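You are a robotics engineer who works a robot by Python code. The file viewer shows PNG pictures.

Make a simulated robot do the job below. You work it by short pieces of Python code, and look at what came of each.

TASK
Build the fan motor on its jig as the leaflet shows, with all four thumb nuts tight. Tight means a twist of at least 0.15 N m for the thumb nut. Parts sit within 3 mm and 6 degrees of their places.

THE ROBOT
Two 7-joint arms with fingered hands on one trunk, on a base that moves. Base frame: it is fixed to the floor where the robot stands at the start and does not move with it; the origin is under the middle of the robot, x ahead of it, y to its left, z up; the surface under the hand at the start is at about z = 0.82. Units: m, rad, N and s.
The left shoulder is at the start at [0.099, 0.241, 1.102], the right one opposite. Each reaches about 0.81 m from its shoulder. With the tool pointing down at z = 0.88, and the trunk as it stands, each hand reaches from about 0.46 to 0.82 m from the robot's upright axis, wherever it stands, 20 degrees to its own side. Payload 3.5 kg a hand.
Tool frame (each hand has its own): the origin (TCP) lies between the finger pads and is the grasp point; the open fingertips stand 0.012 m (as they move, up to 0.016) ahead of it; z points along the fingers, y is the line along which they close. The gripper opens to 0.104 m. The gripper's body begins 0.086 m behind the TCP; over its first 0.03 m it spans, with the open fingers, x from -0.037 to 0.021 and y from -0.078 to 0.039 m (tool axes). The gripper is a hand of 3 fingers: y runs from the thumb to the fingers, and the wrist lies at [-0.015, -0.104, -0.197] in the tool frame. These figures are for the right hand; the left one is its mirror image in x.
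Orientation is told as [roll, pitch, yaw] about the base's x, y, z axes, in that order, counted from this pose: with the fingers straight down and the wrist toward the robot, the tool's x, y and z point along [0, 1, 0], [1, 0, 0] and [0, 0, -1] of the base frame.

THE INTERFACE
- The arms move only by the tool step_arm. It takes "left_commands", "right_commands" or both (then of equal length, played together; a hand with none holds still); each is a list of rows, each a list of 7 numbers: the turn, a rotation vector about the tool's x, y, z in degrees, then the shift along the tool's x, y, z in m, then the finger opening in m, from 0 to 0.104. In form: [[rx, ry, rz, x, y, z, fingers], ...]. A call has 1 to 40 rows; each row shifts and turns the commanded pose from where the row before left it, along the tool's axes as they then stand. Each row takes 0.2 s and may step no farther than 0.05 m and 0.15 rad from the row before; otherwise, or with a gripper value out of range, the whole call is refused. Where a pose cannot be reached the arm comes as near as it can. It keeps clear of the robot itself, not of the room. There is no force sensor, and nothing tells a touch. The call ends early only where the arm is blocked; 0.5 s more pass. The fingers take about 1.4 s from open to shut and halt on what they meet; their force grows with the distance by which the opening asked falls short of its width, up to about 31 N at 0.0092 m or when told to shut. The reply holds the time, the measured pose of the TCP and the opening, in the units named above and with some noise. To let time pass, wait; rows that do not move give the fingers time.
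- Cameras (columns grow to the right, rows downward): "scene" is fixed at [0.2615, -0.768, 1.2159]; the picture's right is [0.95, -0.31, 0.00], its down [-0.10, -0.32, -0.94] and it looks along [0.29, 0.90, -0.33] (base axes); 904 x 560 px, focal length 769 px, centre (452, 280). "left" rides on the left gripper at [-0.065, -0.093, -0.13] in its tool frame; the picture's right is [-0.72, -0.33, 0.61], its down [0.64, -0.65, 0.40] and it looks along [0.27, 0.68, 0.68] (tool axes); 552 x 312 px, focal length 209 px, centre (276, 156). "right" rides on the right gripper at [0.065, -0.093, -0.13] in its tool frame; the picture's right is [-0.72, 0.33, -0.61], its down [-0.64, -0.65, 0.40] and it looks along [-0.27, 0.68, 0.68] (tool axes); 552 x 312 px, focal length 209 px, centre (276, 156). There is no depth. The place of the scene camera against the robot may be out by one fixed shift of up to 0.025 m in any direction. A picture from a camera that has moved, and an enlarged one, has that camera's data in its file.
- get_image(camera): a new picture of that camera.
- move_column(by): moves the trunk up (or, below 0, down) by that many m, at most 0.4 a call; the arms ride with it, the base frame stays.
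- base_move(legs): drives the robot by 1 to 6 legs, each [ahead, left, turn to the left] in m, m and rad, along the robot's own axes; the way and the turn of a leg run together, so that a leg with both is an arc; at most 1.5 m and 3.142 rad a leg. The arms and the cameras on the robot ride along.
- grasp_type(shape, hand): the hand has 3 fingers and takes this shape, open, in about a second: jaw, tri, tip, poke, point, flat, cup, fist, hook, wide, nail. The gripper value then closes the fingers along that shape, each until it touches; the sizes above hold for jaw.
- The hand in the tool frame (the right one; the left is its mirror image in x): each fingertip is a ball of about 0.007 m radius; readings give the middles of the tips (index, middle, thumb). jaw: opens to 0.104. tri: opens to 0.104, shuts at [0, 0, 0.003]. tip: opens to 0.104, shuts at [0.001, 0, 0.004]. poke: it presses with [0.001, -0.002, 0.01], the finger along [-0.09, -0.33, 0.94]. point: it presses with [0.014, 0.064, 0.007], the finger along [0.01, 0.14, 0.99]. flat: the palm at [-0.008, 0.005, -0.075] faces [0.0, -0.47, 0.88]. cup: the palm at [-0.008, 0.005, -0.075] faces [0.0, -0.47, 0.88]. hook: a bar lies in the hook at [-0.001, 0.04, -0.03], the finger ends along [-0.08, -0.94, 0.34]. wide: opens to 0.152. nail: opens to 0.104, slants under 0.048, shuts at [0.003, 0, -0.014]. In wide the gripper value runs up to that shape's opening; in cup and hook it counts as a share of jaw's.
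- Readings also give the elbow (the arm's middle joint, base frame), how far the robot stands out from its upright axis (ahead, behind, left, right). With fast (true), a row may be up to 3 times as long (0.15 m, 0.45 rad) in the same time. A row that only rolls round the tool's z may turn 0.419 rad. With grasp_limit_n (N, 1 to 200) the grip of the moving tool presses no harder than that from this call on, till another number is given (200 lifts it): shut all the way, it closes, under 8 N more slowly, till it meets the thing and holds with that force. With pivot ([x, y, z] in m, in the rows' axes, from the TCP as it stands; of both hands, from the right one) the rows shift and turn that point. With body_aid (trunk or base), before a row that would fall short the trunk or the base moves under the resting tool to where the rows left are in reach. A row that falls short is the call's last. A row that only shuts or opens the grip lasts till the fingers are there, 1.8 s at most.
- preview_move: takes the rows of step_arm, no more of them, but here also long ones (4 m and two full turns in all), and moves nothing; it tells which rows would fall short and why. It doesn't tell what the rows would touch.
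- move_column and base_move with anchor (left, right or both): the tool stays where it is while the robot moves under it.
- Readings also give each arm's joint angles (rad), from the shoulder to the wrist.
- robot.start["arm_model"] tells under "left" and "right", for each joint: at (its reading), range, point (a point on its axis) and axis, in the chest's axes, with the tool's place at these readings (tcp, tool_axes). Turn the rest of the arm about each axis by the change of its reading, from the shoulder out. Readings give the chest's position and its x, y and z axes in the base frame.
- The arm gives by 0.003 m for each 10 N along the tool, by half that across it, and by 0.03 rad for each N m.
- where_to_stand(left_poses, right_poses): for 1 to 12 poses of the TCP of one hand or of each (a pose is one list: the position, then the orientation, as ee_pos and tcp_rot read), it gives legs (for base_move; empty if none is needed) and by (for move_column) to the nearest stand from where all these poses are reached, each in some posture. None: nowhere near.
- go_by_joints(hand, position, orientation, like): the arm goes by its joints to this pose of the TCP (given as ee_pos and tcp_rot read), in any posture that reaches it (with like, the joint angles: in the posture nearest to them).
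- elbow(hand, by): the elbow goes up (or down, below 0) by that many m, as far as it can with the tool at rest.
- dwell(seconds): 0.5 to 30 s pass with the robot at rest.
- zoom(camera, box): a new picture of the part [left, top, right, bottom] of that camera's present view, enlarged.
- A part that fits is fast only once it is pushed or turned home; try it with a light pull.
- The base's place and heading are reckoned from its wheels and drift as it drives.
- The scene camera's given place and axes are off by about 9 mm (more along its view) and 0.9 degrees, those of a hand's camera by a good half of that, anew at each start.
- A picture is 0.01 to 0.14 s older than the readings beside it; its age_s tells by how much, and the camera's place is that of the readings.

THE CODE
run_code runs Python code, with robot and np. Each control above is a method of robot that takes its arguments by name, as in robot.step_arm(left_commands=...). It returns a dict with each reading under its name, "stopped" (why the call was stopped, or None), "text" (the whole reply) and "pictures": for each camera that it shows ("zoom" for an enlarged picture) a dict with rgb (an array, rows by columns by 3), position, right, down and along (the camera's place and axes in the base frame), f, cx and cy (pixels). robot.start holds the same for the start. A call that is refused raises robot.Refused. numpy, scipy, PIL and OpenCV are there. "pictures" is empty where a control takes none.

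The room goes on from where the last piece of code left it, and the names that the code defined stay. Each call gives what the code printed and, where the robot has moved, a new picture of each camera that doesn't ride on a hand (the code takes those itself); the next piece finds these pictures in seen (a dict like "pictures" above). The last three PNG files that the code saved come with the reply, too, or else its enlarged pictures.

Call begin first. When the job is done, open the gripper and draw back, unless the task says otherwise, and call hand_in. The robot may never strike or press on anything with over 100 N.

Request:
begin()

```text
The code runs in /workdir/runs/start0.
clock: 0.0
left_ee_pos: [0.4411, 0.3524, 1.1038]
left_tcp_rot: [0.0, 0.0, 0.0]
left_grip_width: 0.1036
left_shape: jaw
left_fingertips: [[-0.0069, 0.058, 0.003], [0.011, 0.0591, 0.0042], [-0.0003, -0.0587, 0.0021]]
left_joint angles: [1.45, 1.136, -0.319, 2.119, 1.401, -2.011, 0.703]
left_elbow: [0.2364, 0.5096, 1.0817]
right_ee_pos: [0.4698, -0.0276, 1.1558]
right_tcp_rot: [0.0, 0.0, -0.002]
right_grip_width: 0.1036
right_shape: jaw
right_fingertips: [[0.0064, 0.0579, 0.0034], [-0.0101, 0.0587, 0.0037], [-0.001, -0.0588, 0.0019]]
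right_joint angles: [2.197, 0.267, -1.148, 1.754, -1.749, 1.957, -1.74]
right_elbow: [0.3668, -0.2951, 1.2273]
trunk travel left (down, up): [-0.2, 0.554]
robot x, y, heading: [-0.0009, -0.0004, 0.002]
stands out: [0.546, 0.24, 0.587, 0.359]
chest position: [0.0805, 0.0004, 1.1062]
chest axes: [[0.9752, 0.0, -0.2213], [0.0, 1.0, 0.0], [0.2213, 0.0, 0.9752]]
at 0 s; pictures: scene
```

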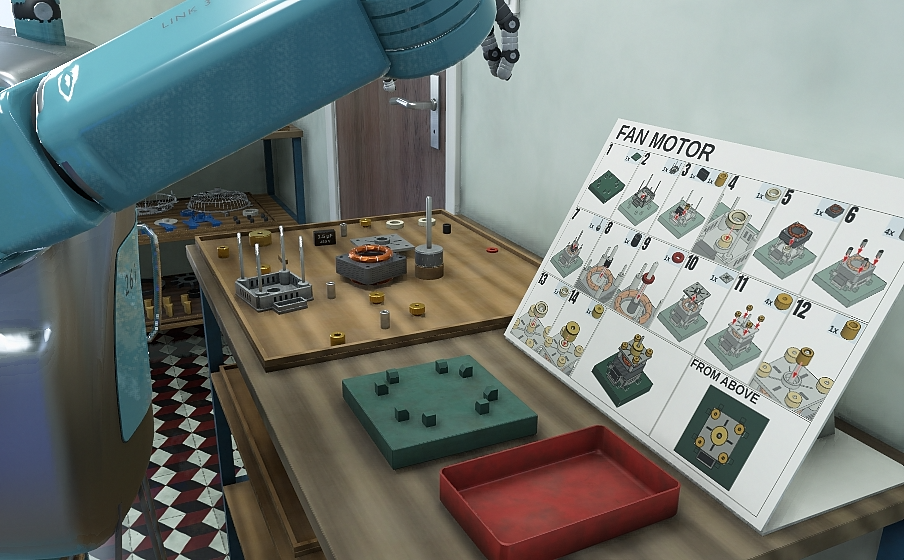

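```python
from PIL import Image
import json
print(robot.start.keys())
print(robot.start['arm_model'])
def sv(p,name):
    Image.fromarray(np.asarray(p['rgb']).astype(np.uint8)).save(name)
r=robot.zoom(camera='scene',box=[570,130,740,290]); sv(r['pictures']['zoom'],'a.png')
print({k:v for k,v in r['pictures']['zoom'].items() if k!='rgb'}, r['pictures']['zoom']['rgb'].shape)
r=robot.zoom(camera='scene',box=[720,150,904,330]); sv(r['pictures']['zoom'],'b.png')
r=robot.zoom(camera='scene',box=[190,180,530,380]); sv(r['pictures']['zoom'],'c.png')
```

```text
dict_keys(['stopped', 'text', 'clock', 'left_ee_pos', 'left_tcp_rot', 'left_grip_width', 'left_shape', 'left_fingertips', 'left_joint angles', 'left_elbow', 'right_ee_pos', 'right_tcp_rot', 'right_grip_width', 'right_shape', 'right_fingertips', 'right_joint angles', 'right_elbow', 'trunk travel left (down, up)', 'robot x, y, heading', 'stands out', 'chest position', 'chest axes', 'pictures', 'arm_model'])
{'left': {'at': [1.45072, 1.13656, -0.3194, 2.119, 1.40185, -2.0101, 0.70354], 'range': [[-1.15192, 2.96706], [-0.40143, 2.56563], [-2.56563, 2.56563], [0.03491, 2.51327], [-2.86234, 2.86234], [-2.00713, 2.00713], [-3.00197, 3.00197]], 'point': [[0.02, 0.1735, 0.0], [0.02, 0.2405, 0.0], [0.0578, 0.3226, -0.0046], [0.1574, 0.5103, 0.0109], [0.1843, 0.4784, 0.0947], [0.2072, 0.3676, 0.2464], [0.2492, 0.3676, 0.2109]], 'axis': [[0.0, -1.0, 0.0], [0.1198, 0.0, 0.9928], [-0.4176, -0.9072, 0.0504], [0.8175, -0.3994, -0.4149], [-0.1208, 0.5855, -0.8016], [-0.4177, -0.7626, -0.494], [-0.7636, 0.0, 0.6456]], 'slides': [False, False, False, False, False, False, False], 'tcp': [0.3527, 0.3525, 0.0772], 'tool_axes': [[0.0, 1.0, 0.0], [0.9752, 0.0, 0.2213], [0.2213, 0.0, -0.9752]]}, 'right': {'at': [2.19824, 0.26773, -1.14878, 1.75406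, -1.74952, 1.95669, -1.74009], 'range': [[-1.15192, 2.96706], [-0.40143, 2.56563], [-2.56563, 2.56563], [0.03491, 2.51327], [-2.86234, 2.86234], [-2.00713, 2.00713], [-3.00197, 3.00197]], 'point': [[0.02, -0.1735, 0.0], [0.02, -0.2405, 0.0], [0.0906, -0.2645, 0.0512], [0.2542, -0.295, 0.1843], [0.2594, -0.2165, 0.2351], [0.224, -0.0436, 0.3036], [0.266, -0.0436, 0.2681]], 'axis': [[0.0, -1.0, 0.0], [0.587, 0.0, -0.8096], [0.7807, -0.2645, 0.5661], [-0.6232, -0.395, 0.675], [-0.1866, 0.9133, 0.3621], [-0.6365, 0.1684, -0.7527], [0.7636, 0.0, -0.6457]], 'slides': [False, False, False, False, False, False, False], 'tcp': [0.3695, -0.0285, 0.1344], 'tool_axes': [[-0.0001, 1.0, -0.0001], [0.9752, 0.0001, 0.2212], [0.2212, 0.0, -0.9752]]}}
{'position': array([ 0.2615, -0.768 ,  1.2159]), 'right': array([ 0.9523, -0.3053,  0.    ]), 'down': array([-0.1015, -0.3165, -0.9431]), 'along': array([ 0.2879,  0.8981, -0.3324]), 'f': 2692.5, 'cx': -258.5, 'cy': 525.0, 'age_s': 0.108} (560, 904, 3)
at 0 s; pictures: a.png, b.png, c.png
```

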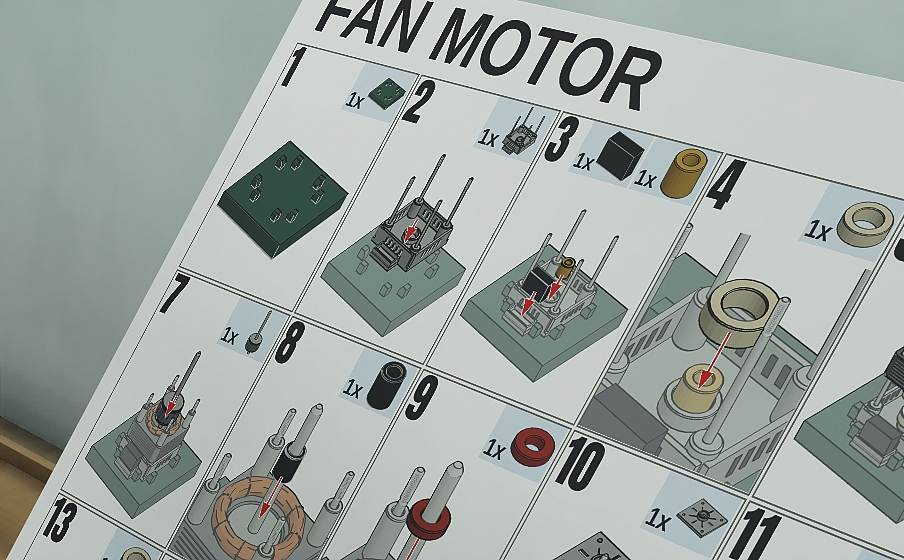

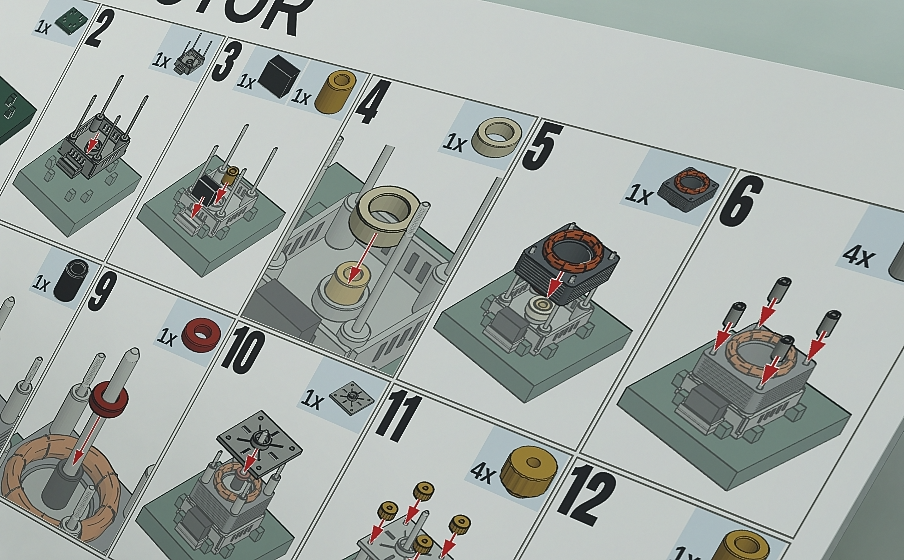

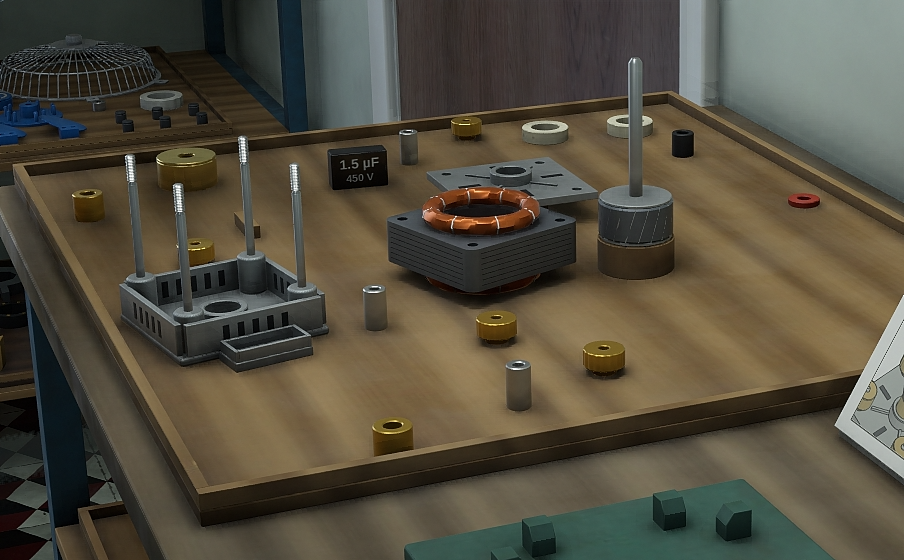

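```python
r=robot.zoom(camera='scene',box=[500,250,680,400]); sv(r['pictures']['zoom'],'a.png')
r=robot.zoom(camera='scene',box=[680,260,870,420]); sv(r['pictures']['zoom'],'b.png')
r=robot.zoom(camera='scene',box=[640,350,830,500]); sv(r['pictures']['zoom'],'c.png')
```

```text
at 0 s; pictures: a.png, b.png, c.png
```

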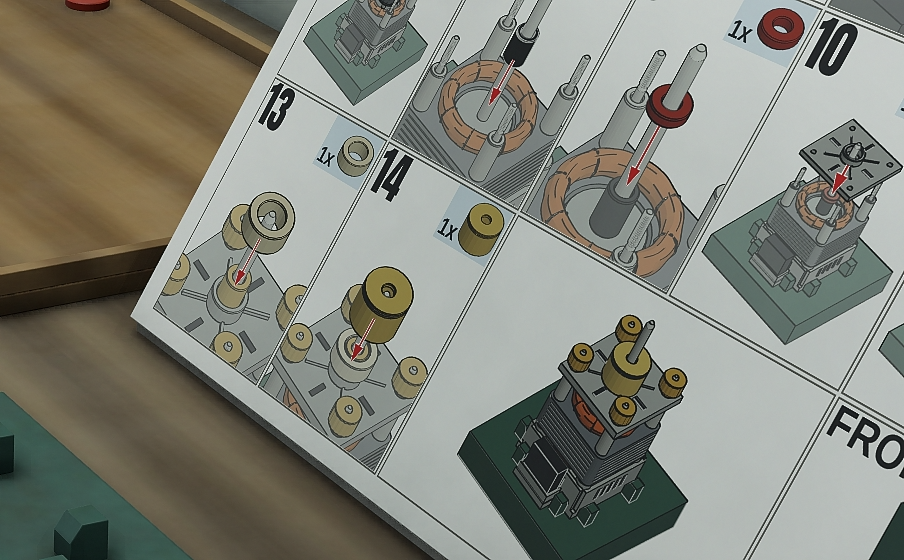

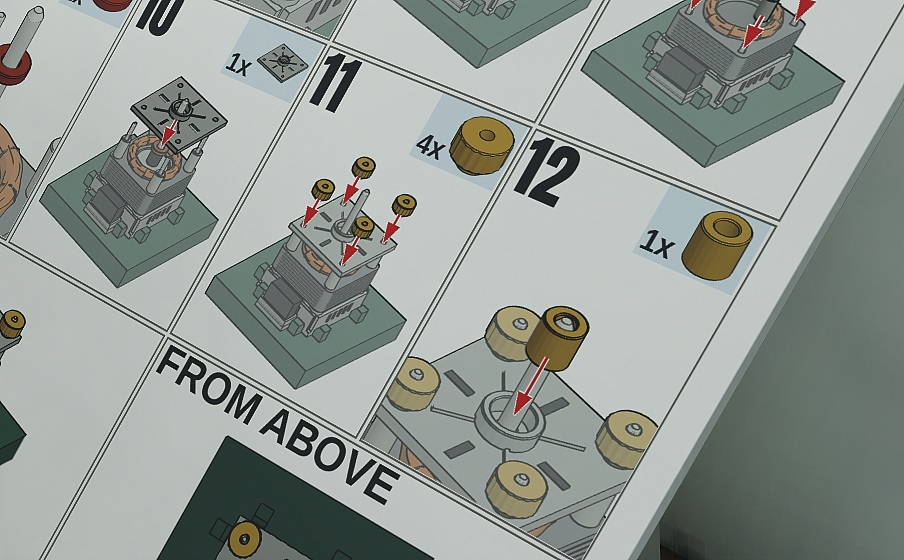

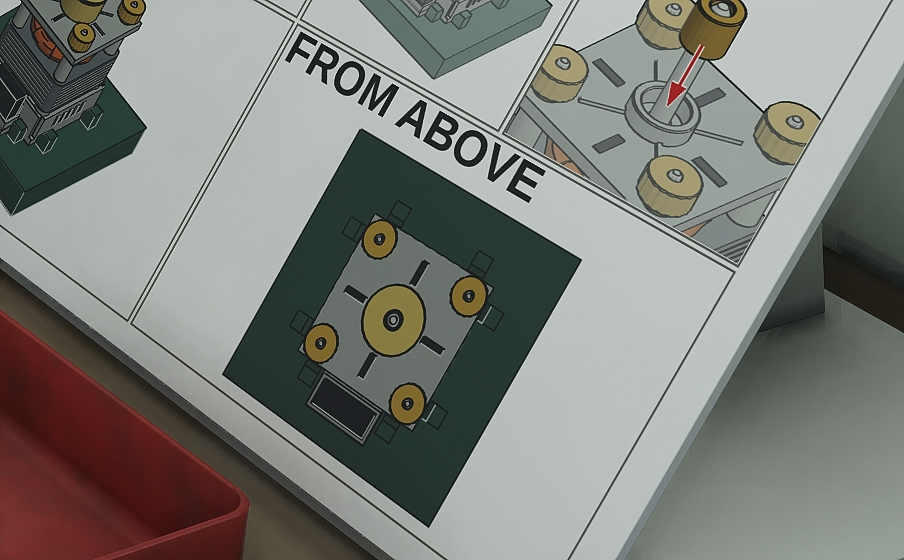

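```python
r=robot.get_image(camera='left'); sv(r['pictures']['left'],'a.png'); print({k:v for k,v in r['pictures']['left'].items() if k!='rgb'})
r=robot.get_image(camera='right'); sv(r['pictures']['right'],'b.png'); print({k:v for k,v in r['pictures']['right'].items() if k!='rgb'})
r=robot.zoom(camera='scene',box=[330,330,560,480]); sv(r['pictures']['zoom'],'c.png')
import time
```

```text
{'position': array([0.3475, 0.2879, 1.232 ]), 'right': array([-0.3271, -0.7188, -0.6134]), 'down': array([-0.653 ,  0.6412, -0.4031]), 'along': array([ 0.6831,  0.2687, -0.6791]), 'f': 209.2, 'cx': 276.0, 'cy': 156.0, 'age_s': 0.12}
{'position': array([0.3759, 0.0361, 1.2856]), 'right': array([ 0.3261, -0.719 ,  0.6137]), 'down': array([-0.653 , -0.6408, -0.4036]), 'along': array([ 0.6835, -0.2691, -0.6785]), 'f': 209.2, 'cx': 276.0, 'cy': 156.0, 'age_s': 0.109}
at 0 s; pictures: a.png, b.png, c.png
```

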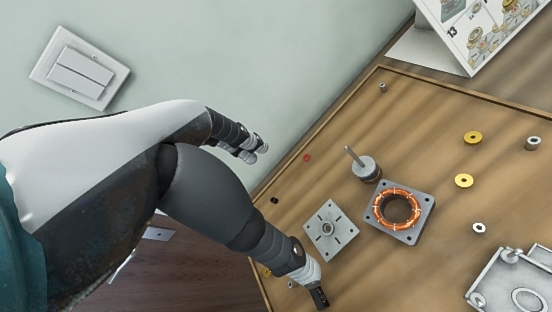

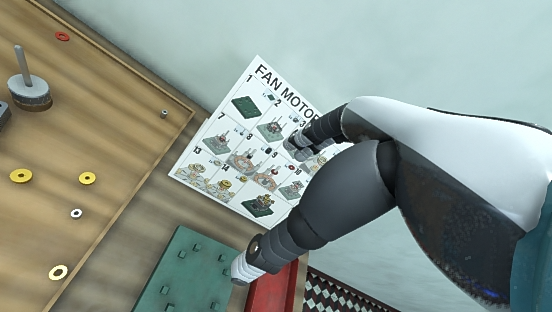

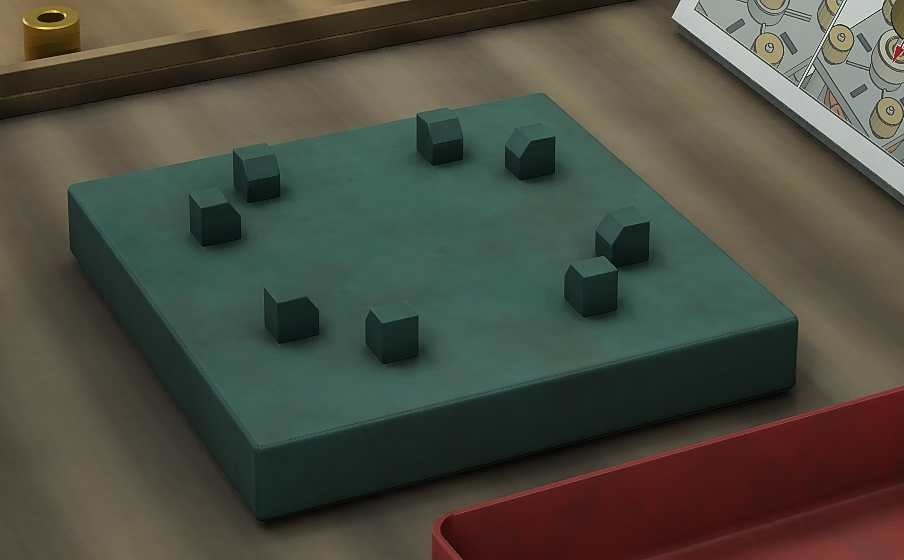

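```python
def zm(cam,box,name):
    r=robot.zoom(camera=cam,box=box); p=r['pictures']['zoom']; sv(p,name); return p
zm('scene',[575,145,695,235],'a.png')
zm('scene',[650,160,790,265],'b.png')
zm('scene',[745,190,895,310],'c.png')
```

```text
at 0 s; pictures: a.png, b.png, c.png
```

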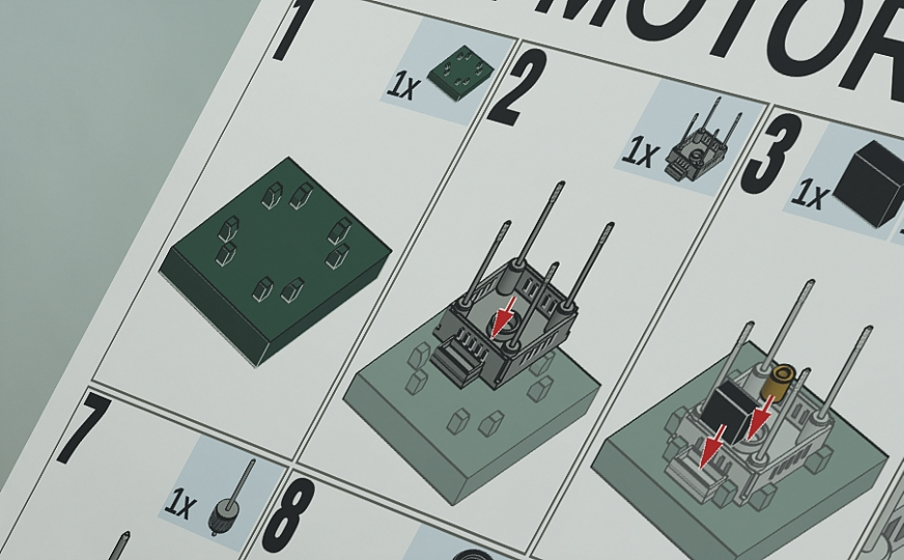

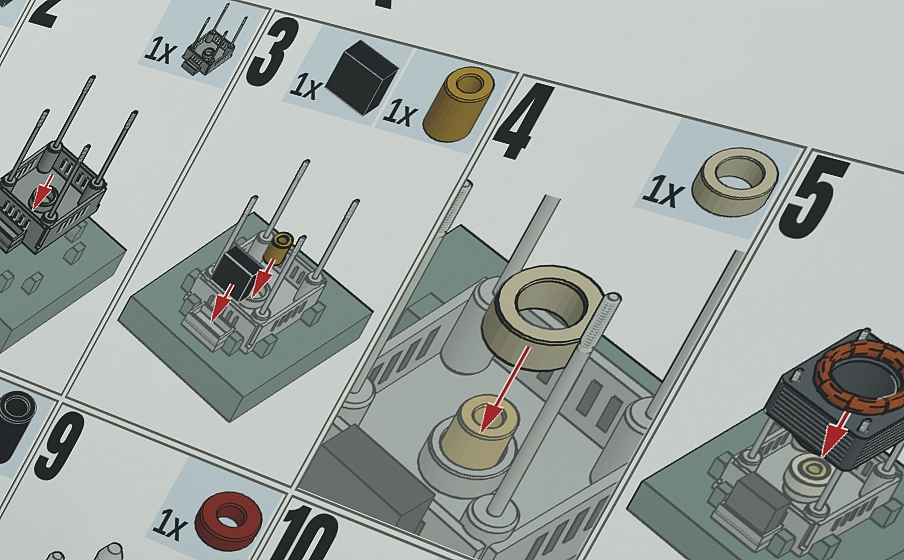

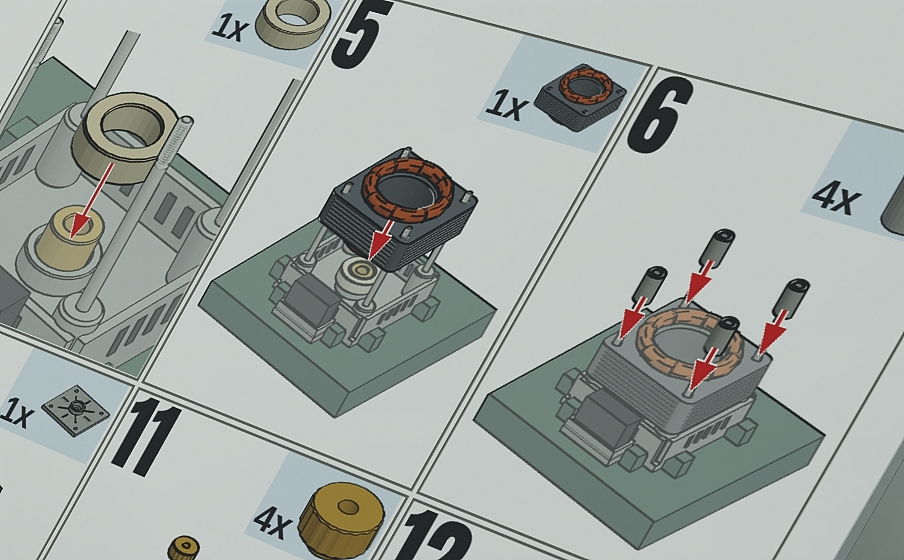

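```python
zm('scene',[205,215,345,320],'a.png')
zm('scene',[310,195,460,295],'b.png')
zm('scene',[310,270,460,360],'c.png')
```

```text
at 0 s; pictures: a.png, b.png, c.png
```

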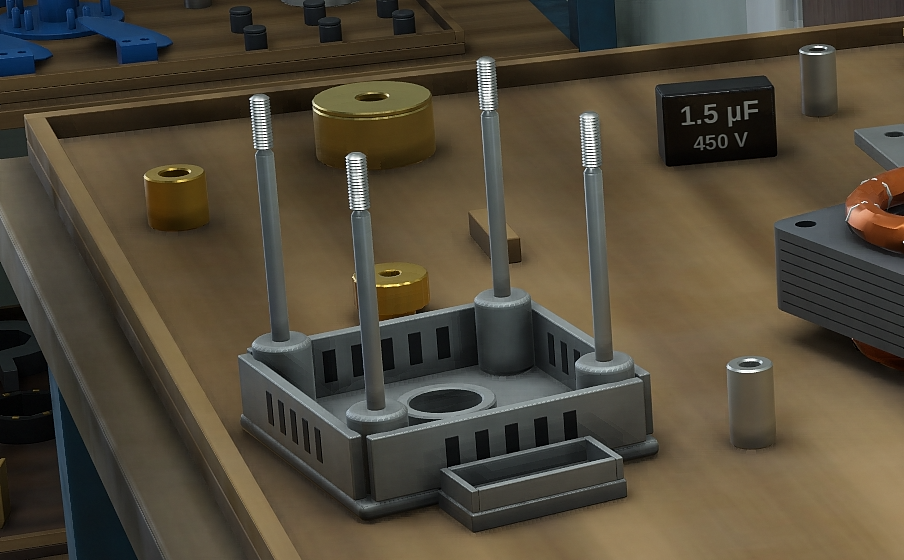

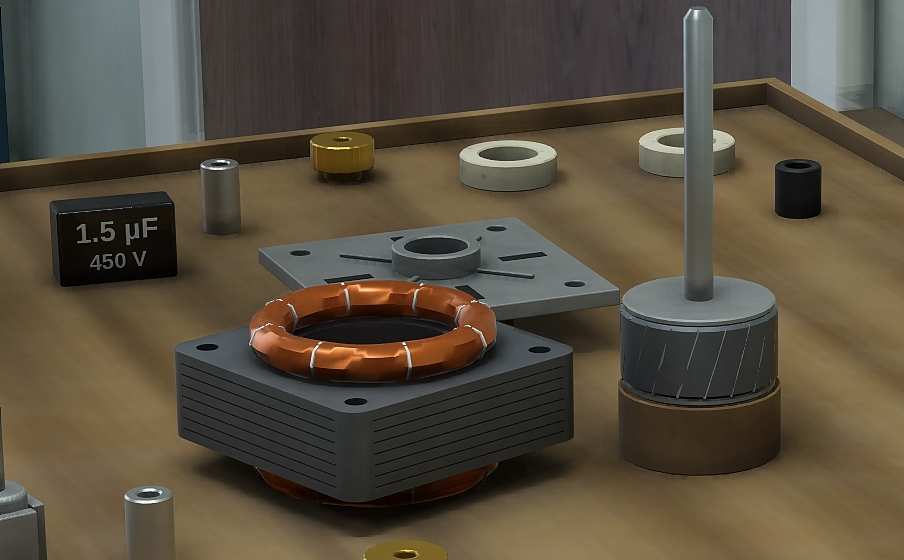

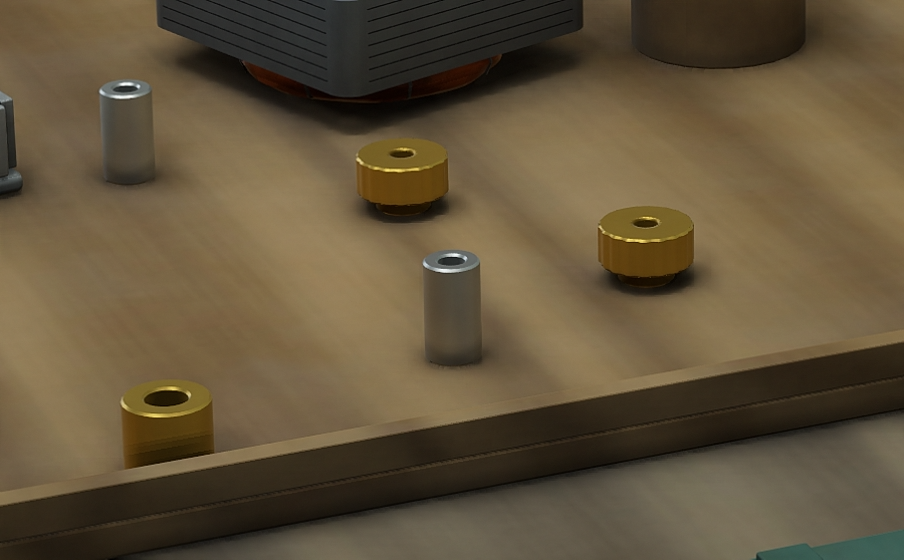

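```python
lib = r'''
import numpy as np, cv2, time, pickle
from PIL import Image, ImageDraw
from scipy.spatial.transform import Rotation as Rot
from scipy.optimize import least_squares
np.set_printoptions(precision=4,suppress=True,linewidth=150)
R0=np.array([[0,1,0],[1,0,0],[0,0,-1.]]).T
def rpy2R(rpy): return Rot.from_euler('xyz',rpy).as_matrix()@R0
def R2rpy(R): return Rot.from_matrix(R@R0.T).as_euler('xyz')
def Ryaw(y,pitch=0,roll=0): return rpy2R(np.radians([roll,pitch,y]))
def ray(p,u,v):
    d=np.array(p['along'])+np.array(p['right'])*(u-p['cx'])/p['f']+np.array(p['down'])*(v-p['cy'])/p['f']
    return np.array(p['position']),d/np.linalg.norm(d)
def onz(p,u,v,z):
    o,d=ray(p,u,v); return o+d*(z-o[2])/d[2]
def proj(p,X):
    d=np.asarray(X)-p['position']; z=d@p['along']
    return np.stack([p['cx']+p['f']*(d@p['right'])/z,p['cy']+p['f']*(d@p['down'])/z],-1)
def tri(rays):
    A=np.zeros((3,3));b=np.zeros(3)
    for o,d in rays:
        M=np.eye(3)-np.outer(d,d);A+=M;b+=M@o
    X=np.linalg.solve(A,b)
    return X,[np.linalg.norm(np.cross(X-o,d)) for o,d in rays]
def sv(p,name):
    a=p['rgb'] if isinstance(p,dict) else p
    Image.fromarray(np.asarray(a).astype(np.uint8)).save(name)
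'''
open('lib.py','w').write(lib); exec(lib)
S0=robot.start['pictures']['scene']
print({k:v for k,v in S0.items() if k!='rgb'})
for n,(u,v,z) in dict(jig_c=(440,398,0.835),jig1=(343,381,.835),jig2=(468,355,.835),jig3=(537,414,.835),jig4=(392,451,.835),housing=(273,300,.82),stator=(372,278,.82),rotor=(429,276,.82),plate=(383,250,.82),cap=(324,245,.82),capnut=(260,244,.82),b1=(223,257,.82),b2=(337,346,.82),red=(492,251,.82),blk=(447,234,.82),f1=(395,228,.82),f2=(427,225,.82),t1=(195,238,.83),t2=(441,211,.83),t3=(264,362,.83),leafl=(504,336,.81),leafr=(763,533,.81),redtray=(560,500,.81)).items():
    print(n,onz(S0,u,v,z))
```

```text
{'position': array([ 0.2615, -0.768 ,  1.2159]), 'right': array([ 0.9523, -0.3053,  0.    ]), 'down': array([-0.1015, -0.3165, -0.9431]), 'along': array([ 0.2879,  0.8981, -0.3324]), 'f': 769.3, 'cx': 452.0, 'cy': 280.0, 'age_s': 0.108}
jig_c [ 0.4671 -0.0859  0.835 ]
jig1 [ 0.3781 -0.0167  0.835 ]
jig2 [0.5288 0.0048 0.835 ]
jig3 [ 0.5494 -0.1474  0.835 ]
jig4 [ 0.3958 -0.1696  0.835 ]
housing [0.3321 0.2979 0.82  ]
stator [0.4884 0.3487 0.82  ]
rotor [0.5758 0.3307 0.82  ]
plate [0.538  0.4879 0.82  ]
cap [0.4448 0.5494 0.82  ]
capnut [0.337  0.5904 0.82  ]
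b1 [0.2712 0.5314 0.82  ]
b2 [0.3926 0.11   0.82  ]
red [0.7166 0.4245 0.82  ]
blk [0.6743 0.5502 0.82  ]
f1 [0.5919 0.6203 0.82  ]
f2 [0.6563 0.6225 0.82  ]
t1 [0.2276 0.6296 0.83  ]
t2 [0.7028 0.6816 0.83  ]
t3 [0.301 0.069 0.83 ]
leafl [0.6106 0.0968 0.81  ]
leafr [ 0.6655 -0.3444  0.81  ]
redtray [ 0.5261 -0.2525  0.81  ]
at 0 s; pictures: none, as the robot has not moved
```

```python
lib2 = r'''
AM=robot.start['arm_model']
def fk_chest(h,q,full=False):
    m=AM[h]; R=np.eye(3); t=np.zeros(3); pts=[]
    for i in range(7):
        a=np.array(m['axis'][i]); a=a/np.linalg.norm(a); p=np.array(m['point'][i])
        pts.append(R@p+t)
        Ri=Rot.from_rotvec(a*(q[i]-m['at'][i])).as_matrix()
        t=R@(p-Ri@p)+t; R=R@Ri
    P=R@np.array(m['tcp'])+t; RR=R@np.array(m['tool_axes']).T
    return (P,RR,np.array(pts)) if full else (P,RR)
def fk(h,q,ch=None,full=False):
    ch=ch or CH
    o=fk_chest(h,q,True)
    r=(ch[0]+ch[1]@o[0],ch[1]@o[1],ch[0]+o[2]@ch[1].T)
    return r if full else r[:2]
def ik(h,P,R,q0=None,ch=None,margin=0.05):
    rg=np.array(AM[h]['range']); lo=rg[:,0]+margin; hi=rg[:,1]-margin
    q0=np.clip(np.array(AM[h]['at'] if q0 is None else q0),lo+1e-3,hi-1e-3)
    def f(q):
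        p,r=fk(h,q,ch)
        return np.r_[(p-P),0.2*Rot.from_matrix(r@R.T).as_rotvec(),0.0005*(q-q0)]
    s=least_squares(f,q0,bounds=(lo,hi),max_nfev=60)
    return s.x,np.linalg.norm(s.fun[:6])
'''
open('lib2.py','w').write(lib2); exec(lib2)
st=robot.start
CH=(np.array(st['chest position']),np.array(st['chest axes']).T)
print(fk('left',st['left_joint angles']),fk('right',st['right_joint angles']))
print(st['text'])
T=dict(jig=(0.467,-0.086,0.86),jighi=(0.467,-0.086,1.03),housing=(0.332,0.298,.835),stator=(.488,.349,.84),rotor=(.576,.33,.9),plate=(.538,.488,.83),cap=(.445,.549,.83),capnut=(.337,.59,.83),b1=(.271,.531,.83),b2=(.393,.11,.83),red=(.717,.4245,.83),blk=(.674,.55,.83),f2=(.656,.6225,.83))
for n,P in T.items():
    s=''
    for y in range(-120,151,15):
        q,e=ik('left',np.array(P),Ryaw(y))
        s+=(' %4d'%y if e<0.001 else '    .')
    print('%8s'%n,s)
```

```text
(array([0.4416, 0.353 , 1.1032]), array([[-0.0001,  1.    , -0.0005],
       [ 1.    ,  0.0001,  0.0007],
       [ 0.0007, -0.0005, -1.    ]])) (array([ 0.4703, -0.0278,  1.1551]), array([[-0.001 ,  1.    , -0.0017],
       [ 1.    ,  0.001 ,  0.0002],
       [ 0.0001, -0.0017, -1.    ]]))
clock: 0.0
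left_ee_pos: [0.4411, 0.3524, 1.1038]
left_tcp_rot: [0.0, 0.0, 0.0]
left_grip_width: 0.1036
left_shape: jaw
left_fingertips: [[-0.0069, 0.058, 0.003], [0.011, 0.0591, 0.0042], [-0.0003, -0.0587, 0.0021]]
left_joint angles: [1.45, 1.136, -0.319, 2.119, 1.401, -2.011, 0.703]
left_elbow: [0.2364, 0.5096, 1.0817]
right_ee_pos: [0.4698, -0.0276, 1.1558]
right_tcp_rot: [0.0, 0.0, -0.002]
right_grip_width: 0.1036
right_shape: jaw
right_fingertips: [[0.0064, 0.0579, 0.0034], [-0.0101, 0.0587, 0.0037], [-0.001, -0.0588, 0.0019]]
right_joint angles: [2.197, 0.267, -1.148, 1.754, -1.749, 1.957, -1.74]
right_elbow: [0.3668, -0.2951, 1.2273]
trunk travel left (down, up): [-0.2, 0.554]
robot x, y, heading: [-0.0009, -0.0004, 0.002]
stands out: [0.546, 0.24, 0.587, 0.359]
chest position: [0.0805, 0.0004, 1.1062]
chest axes: [[0.9752, 0.0, -0.2213], [0.0, 1.0, 0.0], [0.2213, 0.0, 0.9752]]
     jig  -120 -105  -90  -75  -60  -45  -30  -15    0   15   30   45    .    .    .    .    .    .    .
   jighi  -120 -105  -90  -75  -60  -45  -30  -15    0   15   30   45    .    .    .    .    .    .    .
 housing  -120 -105  -90  -75  -60    .    .    .    .    .    .    .    .    .    .    .    .    .    .
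  stator  -120 -105  -90  -75  -60  -45  -30  -15    0   15   30   45   60   75   90  105  120    .    .
   rotor  -120 -105  -90  -75  -60  -45  -30  -15    0   15   30   45   60   75   90  105  120  135  150
   plate     .    .  -90  -75  -60  -45  -30  -15    0   15   30   45   60   75   90  105  120  135  150
     cap  -120 -105  -90  -75  -60  -45  -30  -15    0   15   30   45   60   75   90  105  120  135  150
  capnut  -120 -105  -90  -75  -60  -45  -30  -15    0   15   30   45   60   75   90  105  120  135  150
      b1  -120 -105  -90  -75  -60  -45  -30  -15    0   15   30   45    .    .   90  105  120  135    .
      b2  -120 -105  -90  -75  -60    .    .    .    .   15   30   45    .    .    .    .    .    .    .
     red     .    .    .    .    .    .    .  -15    0   15   30   45   60    .    .    .    .    .    .
     blk     .    .    .    .    .    .    .    .    0   15   30   45   60   75    .    .    .    .    .
      f2     .    .    .    .    .    .    .    .    .    .   30   45   60    .    .    .    .    .    .
at 0 s; pictures: none, as the robot has not moved
```

```python
r=robot.get_image(camera='left'); print(r.keys()); print(r['text'])
A=[];B=[]
for i in range(6):
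    r=robot.get_image(camera='left'); p=r['pictures']['left']; A.append(np.r_[p['position'],p['along']])
print(np.array(A))
r=robot.dwell(seconds=0.5); print(r['text'])
r=robot.dwell(seconds=0.5); print(r['text'])
```

```text
dict_keys(['stopped', 'text', 'taken', 'pictures'])
taken
[[ 0.3475  0.2879  1.232   0.6831  0.2687 -0.6791]
 [ 0.3475  0.2879  1.232   0.6831  0.2687 -0.6791]
 [ 0.3475  0.2879  1.232   0.6831  0.2687 -0.6791]
 [ 0.3475  0.2879  1.232   0.6831  0.2687 -0.6791]
 [ 0.3475  0.2879  1.232   0.6831  0.2687 -0.6791]
 [ 0.3475  0.2879  1.232   0.6831  0.2687 -0.6791]]
clock: 0.5
left_ee_pos: [0.4411, 0.3525, 1.1038]
left_tcp_rot: [0.0, 0.0, 0.0]
left_grip_width: 0.1036
left_shape: jaw
left_fingertips: [[-0.0069, 0.058, 0.003], [0.011, 0.0591, 0.0042], [-0.0003, -0.0587, 0.0021]]
left_joint angles: [1.45, 1.136, -0.319, 2.119, 1.401, -2.011, 0.703]
left_elbow: [0.2364, 0.5096, 1.0817]
right_ee_pos: [0.4697, -0.0276, 1.1558]
right_tcp_rot: [0.0, 0.0, -0.002]
right_grip_width: 0.1036
right_shape: jaw
right_fingertips: [[0.0064, 0.0579, 0.0034], [-0.0101, 0.0587, 0.0037], [-0.001, -0.0588, 0.0019]]
right_joint angles: [2.197, 0.267, -1.148, 1.754, -1.749, 1.957, -1.74]
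right_elbow: [0.3668, -0.2951, 1.2273]
trunk travel left (down, up): [-0.2, 0.554]
robot x, y, heading: [-0.0009, -0.0004, 0.002]
stands out: [0.546, 0.24, 0.587, 0.359]
chest position: [0.0805, 0.0004, 1.1062]
chest axes: [[0.9752, 0.0, -0.2213], [0.0, 1.0, 0.0], [0.2213, 0.0, 0.9752]]
clock: 1.0
left_ee_pos: [0.4411, 0.3524, 1.1038]
left_tcp_rot: [0.0, 0.0, 0.0]
left_grip_width: 0.1036
left_shape: jaw
left_fingertips: [[-0.0069, 0.058, 0.003], [0.011, 0.0591, 0.0042], [-0.0003, -0.0587, 0.0021]]
left_joint angles: [1.45, 1.136, -0.319, 2.119, 1.401, -2.011, 0.703]
left_elbow: [0.2364, 0.5096, 1.0817]
right_ee_pos: [0.4698, -0.0276, 1.1558]
right_tcp_rot: [0.0, 0.0, -0.002]
right_grip_width: 0.1036
right_shape: jaw
right_fingertips: [[0.0064, 0.0579, 0.0034], [-0.0101, 0.0587, 0.0037], [-0.001, -0.0588, 0.0019]]
right_joint angles: [2.197, 0.267, -1.148, 1.754, -1.749, 1.957, -1.74]
right_elbow: [0.3668, -0.2951, 1.2273]
trunk travel left (down, up): [-0.2, 0.554]
robot x, y, heading: [-0.0009, -0.0004, 0.002]
stands out: [0.546, 0.24, 0.587, 0.359]
chest position: [0.0805, 0.0004, 1.1062]
chest axes: [[0.9752, 0.0, -0.2213], [0.0, 1.0, 0.0], [0.2213, 0.0, 0.9752]]
at 1 s; pictures: scene
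```

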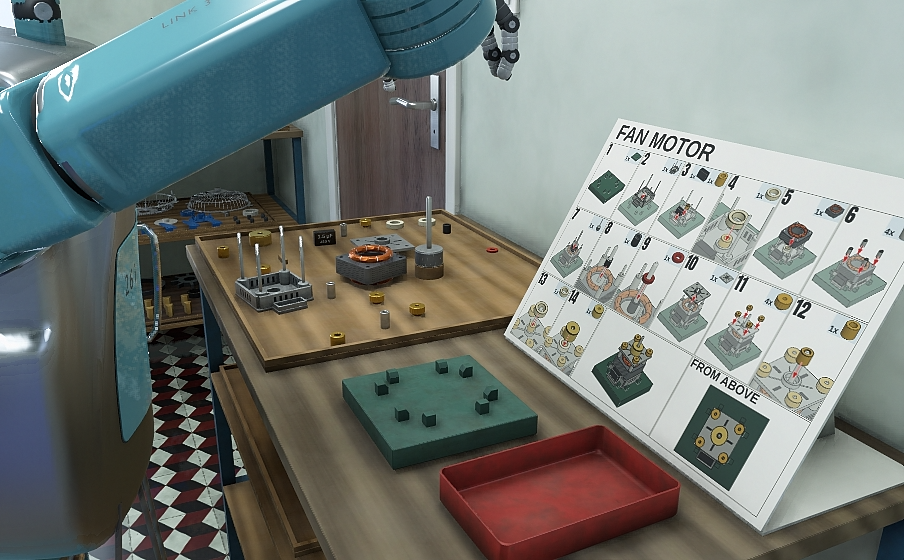

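```python
lib3 = r'''
def upd(r):
    global ST,CH
    if 'left_ee_pos' in r:
        ST=r; CH=(np.array(r['chest position']),np.array(r['chest axes']).T)
    return r
def meas(h): return np.array(ST[h+'_ee_pos']),rpy2R(ST[h+'_tcp_rot'])
def sync(h): CMD[h]=meas(h)
def mkrows(P0,R0_,wps,step,astep):
    rows=[];P,R=P0.copy(),R0_.copy()
    for (P1,R1,g) in wps:
        rv=Rot.from_matrix(R.T@R1).as_rotvec(); a=np.linalg.norm(rv)
        n=int(max(1,np.ceil(np.linalg.norm(P1-P)/step-1e-6),np.ceil(a/astep-1e-6)))
        d=(P1-P)/n; dR=Rot.from_rotvec(rv/n).as_matrix()
        for i in range(n):
            rows.append([*np.degrees(rv/n).tolist(),*(R.T@d).tolist(),float(g)])
            P=P+d;R=R@dR
    return rows,P,R
def applyrows(P,R,rows):
    for w in rows:
        P=P+R@np.array(w[3:6]); R=R@Rot.from_rotvec(np.radians(w[:3])).as_matrix()
    return P,R
def show(h):
    p,R=meas(h); e=p-CMD[h][0]; er=np.degrees(Rot.from_matrix(R@CMD[h][1].T).as_rotvec())
    print(h[0],'p',p,'rpy',np.round(np.degrees(ST[h+'_tcp_rot']),1),'w',ST[h+'_grip_width'],'err mm',np.round(e*1000,1),'deg',np.round(er,2),'t',ST['clock'])
def path(h,wps,step=0.03,astep=0.12,quiet=False,**kw):
    rows,P,R=mkrows(*CMD[h],wps,step,astep)
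    for i in range(0,len(rows),40):
        r=upd(robot.step_arm(**{h+'_commands':rows[i:i+40]},**kw))
        CMD[h]=applyrows(*CMD[h],rows[i:i+40]); GR[h]=rows[i:i+40][-1][6]
        if r['stopped']:
            print('STOPPED',r['stopped']); show(h); sync(h); raise RuntimeError('stopped: '+str(r['stopped']))
    if not quiet: show(h)
    return r
def mv(h,P=None,R=None,g=None,d=None,**kw):
    P=CMD[h][0] if P is None else np.array(P,float)
    if d is not None: P=P+np.array(d,float)
    if R is None: R=CMD[h][1]
    elif np.isscalar(R): R=Ryaw(R)
    return path(h,[(P,R,GR[h] if g is None else g)],**kw)
def prev(h,wps,step=0.03,astep=0.12):
    wps=[(np.array(p,float),Ryaw(R) if np.isscalar(R) else R,GR[h]) for p,R in wps]
    rows,_,_=mkrows(*CMD[h],wps,step,astep)
    r=robot.preview_move(**{h+'_commands':rows[:40]}); print(len(rows),r['text'])
def grip(h,g,n=1,**kw):
    r=upd(robot.step_arm(**{h+'_commands':[[0,0,0,0,0,0,float(g)]]*n},**kw)); GR[h]=g
    if r['stopped']: print('STOPPED',r['stopped'])
    return r
def img(cam,name=None):
    p=robot.get_image(camera=cam)['pictures'][cam]
    if name: sv(p,name)
    return p
def zm(cam,box,name=None):
    p=robot.zoom(camera=cam,box=[float(b) for b in box])['pictures']['zoom']
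    if name: sv(p,name)
    return p
def up(p,k=2):
    return cv2.resize(np.asarray(p['rgb']).astype(np.uint8),None,fx=k,fy=k,interpolation=cv2.INTER_CUBIC)
'''
open('lib3.py','w').write(lib3); exec(lib3)
upd(r); CMD={}; GR={'left':0.104,'right':0.104}
CMD['left']=(np.array([0.4411,0.3524,1.1038]),Ryaw(0)); sync('right')
r=mv('left',d=[0.04,0,0]); print(r.keys(), r['pictures'].keys())
for i in range(2): grip('left',0.104); show('left')
r=mv('left',d=[0.0,0,-0.03]); 
r=mv('left',R=15); print(r['text'])
```

```text
l p [0.4803 0.3513 1.1026] rpy [0.  0.1 0. ] w 0.1036 err mm [-0.8 -1.1 -1.2] deg [0.   0.11 0.  ] t 1.9
dict_keys(['stopped', 'text', 'clock', 'left_ee_pos', 'left_tcp_rot', 'left_grip_width', 'left_shape', 'left_fingertips', 'left_joint angles', 'left_elbow', 'right_ee_pos', 'right_tcp_rot', 'right_grip_width', 'right_shape', 'right_fingertips', 'right_joint angles', 'right_elbow', "left joints allow a turn about the tool's z of", 'trunk travel left (down, up)', 'robot x, y, heading', 'stands out', 'chest position', 'chest axes', 'pictures']) dict_keys([])
l p [0.4823 0.3516 1.1028] rpy [0. 0. 0.] w 0.1036 err mm [ 1.2 -0.8 -1. ] deg [0. 0. 0.] t 2.2
l p [0.4822 0.3515 1.1029] rpy [0. 0. 0.] w 0.1036 err mm [ 1.1 -0.9 -0.9] deg [0. 0. 0.] t 2.5
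l p [0.4812 0.353  1.0745] rpy [0.1 0.  0. ] w 0.1036 err mm [0.1 0.6 0.7] deg [0.11 0.   0.  ] t 3.2
l p [0.4797 0.3515 1.0742] rpy [-0.1 -0.1 15. ] w 0.1036 err mm [-1.4 -0.9  0.4] deg [-0.04 -0.07 -0.05] t 4.2
clock: 4.2
left_ee_pos: [0.4797, 0.3515, 1.0742]
left_tcp_rot: [-0.001, -0.001, 0.261]
left_grip_width: 0.1036
left_shape: jaw
left_fingertips: [[-0.0069, 0.058, 0.003], [0.011, 0.0591, 0.0042], [-0.0003, -0.0587, 0.0021]]
left_joint angles: [1.658, 1.185, -0.754, 2.098, 1.265, -1.885, 0.962]
left_elbow: [0.232, 0.5141, 1.1044]
right_ee_pos: [0.4695, -0.0277, 1.1562]
right_tcp_rot: [0.0, 0.0, -0.002]
right_grip_width: 0.1036
right_shape: jaw
right_fingertips: [[0.0064, 0.0579, 0.0034], [-0.0101, 0.0587, 0.0037], [-0.001, -0.0588, 0.0019]]
right_joint angles: [2.203, 0.267, -1.147, 1.751, -1.747, 1.96, -1.742]
right_elbow: [0.3675, -0.2947, 1.2281]
left joints allow a turn about the tool's z of: [2.793, -2.094]
trunk travel left (down, up): [-0.2, 0.554]
robot x, y, heading: [-0.0008, -0.0004, 0.002]
stands out: [0.553, 0.24, 0.587, 0.358]
chest position: [0.0796, -0.0007, 1.105]
chest axes: [[0.9749, 0.0, -0.2225], [0.0, 1.0, 0.0], [0.2225, 0.0, 0.9749]]
at 4 s; pictures: scene
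```

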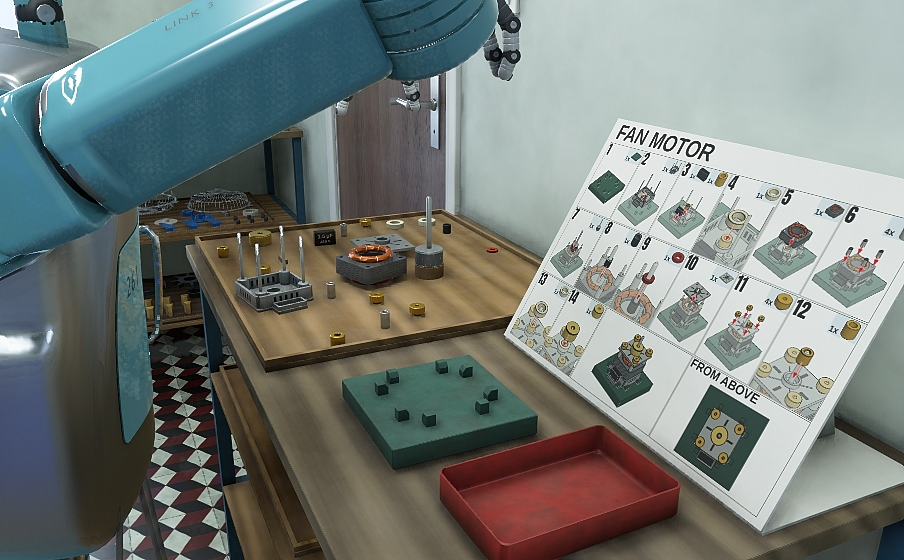

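```python
lib4=r'''
def mosaic(cam,box,k):
    """high-res picture of box (native px) at magnification k, from zoom tiles"""
    W,H=(904,560) if cam=='scene' else (552,312)
    x0,y0,x1,y1=box; tw,th=W/k,H/k
    nx=int(np.ceil((x1-x0)/tw-1e-6)); ny=int(np.ceil((y1-y0)/th-1e-6))
    x0=min(max(x0,0),W-nx*tw) if nx*tw<=W else 0; y0=min(max(y0,0),H-ny*th) if ny*th<=H else 0
    out=None
    for j in range(ny):
        for i in range(nx):
            p=zm(cam,[x0+i*tw,y0+j*th,x0+(i+1)*tw,y0+(j+1)*th])
            h,w=p['rgb'].shape[:2]
            if out is None:
                out=dict(p); out['rgb']=np.zeros((ny*h,nx*w,3),np.uint8)
            out['rgb'][j*h:(j+1)*h,i*w:(i+1)*w]=p['rgb']
            if abs(p['cx']+i*w-out['cx'])>0.6 or abs(p['cy']+j*h-out['cy'])>0.6: print('tile mismatch',i,j,p['cx']+i*w-out['cx'],p['cy']+j*h-out['cy'])
    out['cam']=cam
    if cam!='scene': out['tcp']=meas(cam)
    return out
'''
open('lib4.py','w').write(lib4); exec(lib4)
prev('right',[((0.47,-0.1,1.25),0),((0.40,-0.42,1.28),-20)])
t=time.time()
m=mosaic('left',[0,0,552,312],3); sv(m,'a.png'); print(time.time()-t,m['rgb'].shape,m['f'],m['cx'],m['cy'])
```

```text
15 right hand would fall short: row 15 (row 15: joint 1, 6 at its end (1 is at the shoulder); short by 0.019 m and 0.017 rad; another posture of the arm reaches the last pose; with body_aid the robot looks for a place from which the rows are in reach)
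right fingertips at the last pose, as now bent (base frame): [[0.457, -0.435, 1.276], [0.453, -0.452, 1.275], [0.345, -0.401, 1.277]]
4.4335856437683105 (936, 1656, 3) 627.6 828.0 468.0
at 4 s; pictures: scene, a.png
```

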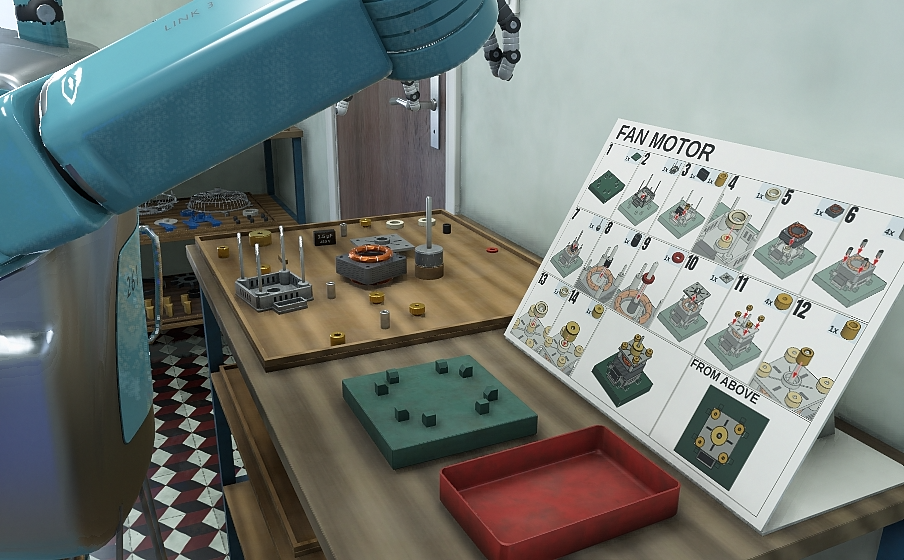

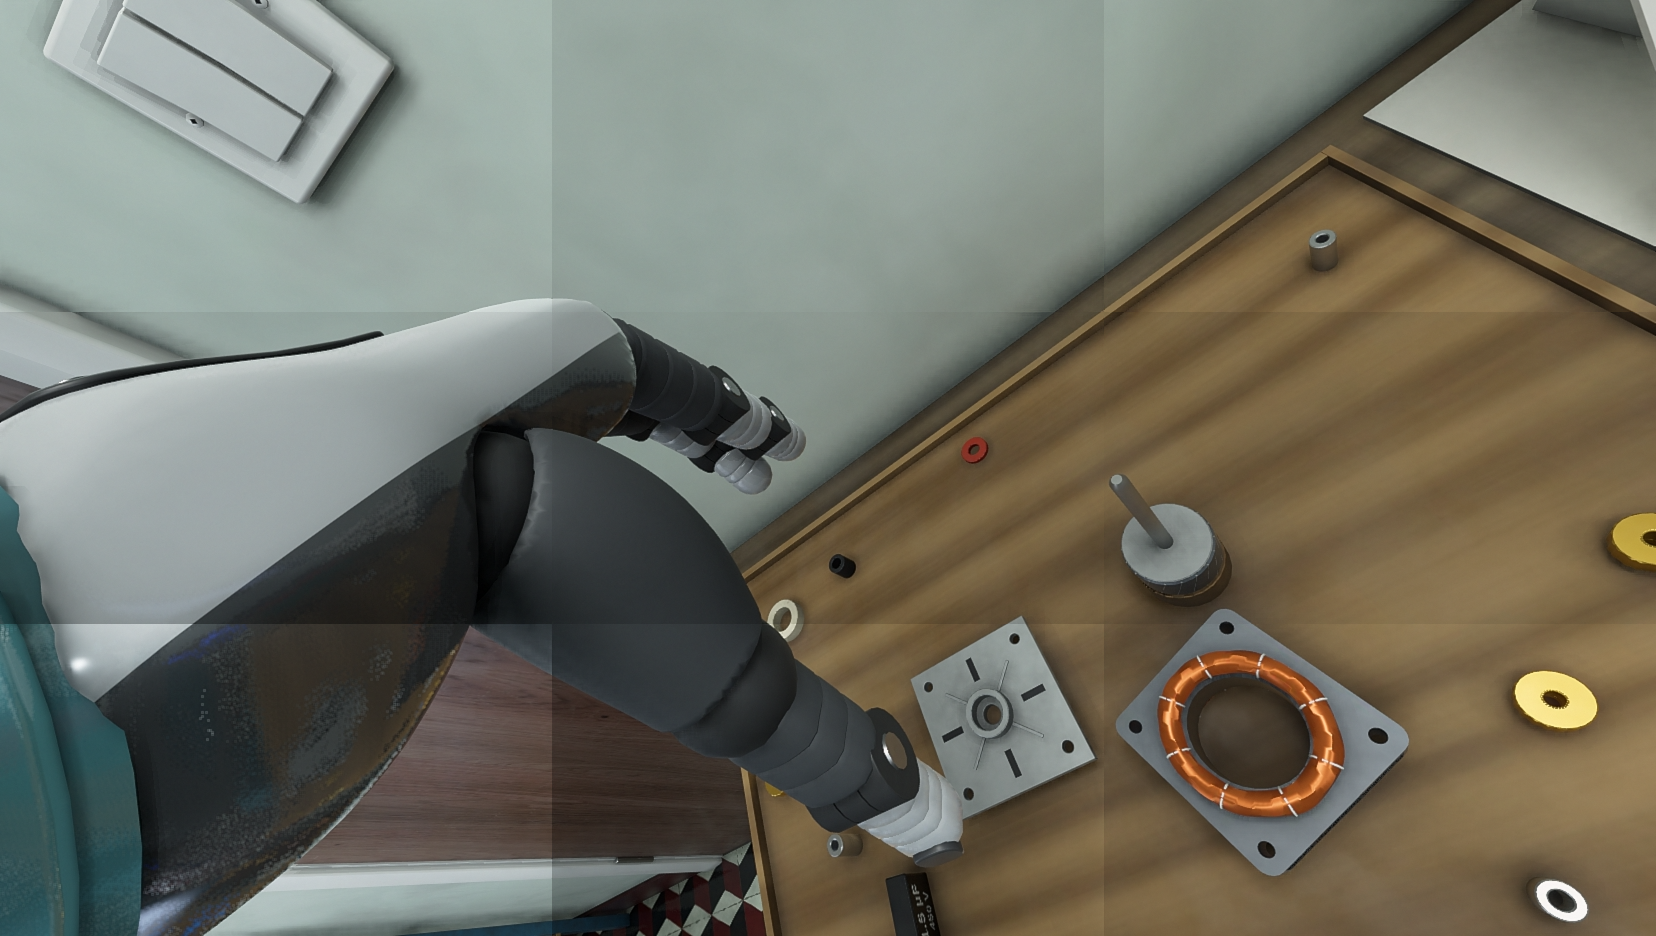

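```python
prev('right',[((0.48,-0.36,1.25),Ryaw(-10,-20))])
mv('right',(0.48,-0.36,1.25),Ryaw(-10,-20))
print(ST['right_joint angles'],ST['right_elbow'])
p=img('right'); sv(up(p),'a.png')
```

```text
12 every row is in reach
right fingertips at the last pose, as now bent (base frame): [[0.536, -0.365, 1.266], [0.535, -0.382, 1.266], [0.427, -0.352, 1.227]]
r p [ 0.4803 -0.3626  1.2476] rpy [  0.4 -19.9 -10. ] w 0.1036 err mm [ 0.3 -2.6 -2.4] deg [0.39 0.05 0.17] t 7.0
[2.538, 1.185, -1.33, 1.906, -1.759, 1.705, -2.346] [0.1983, -0.5097, 1.2004]
at 7 s; pictures: scene, a.png
```

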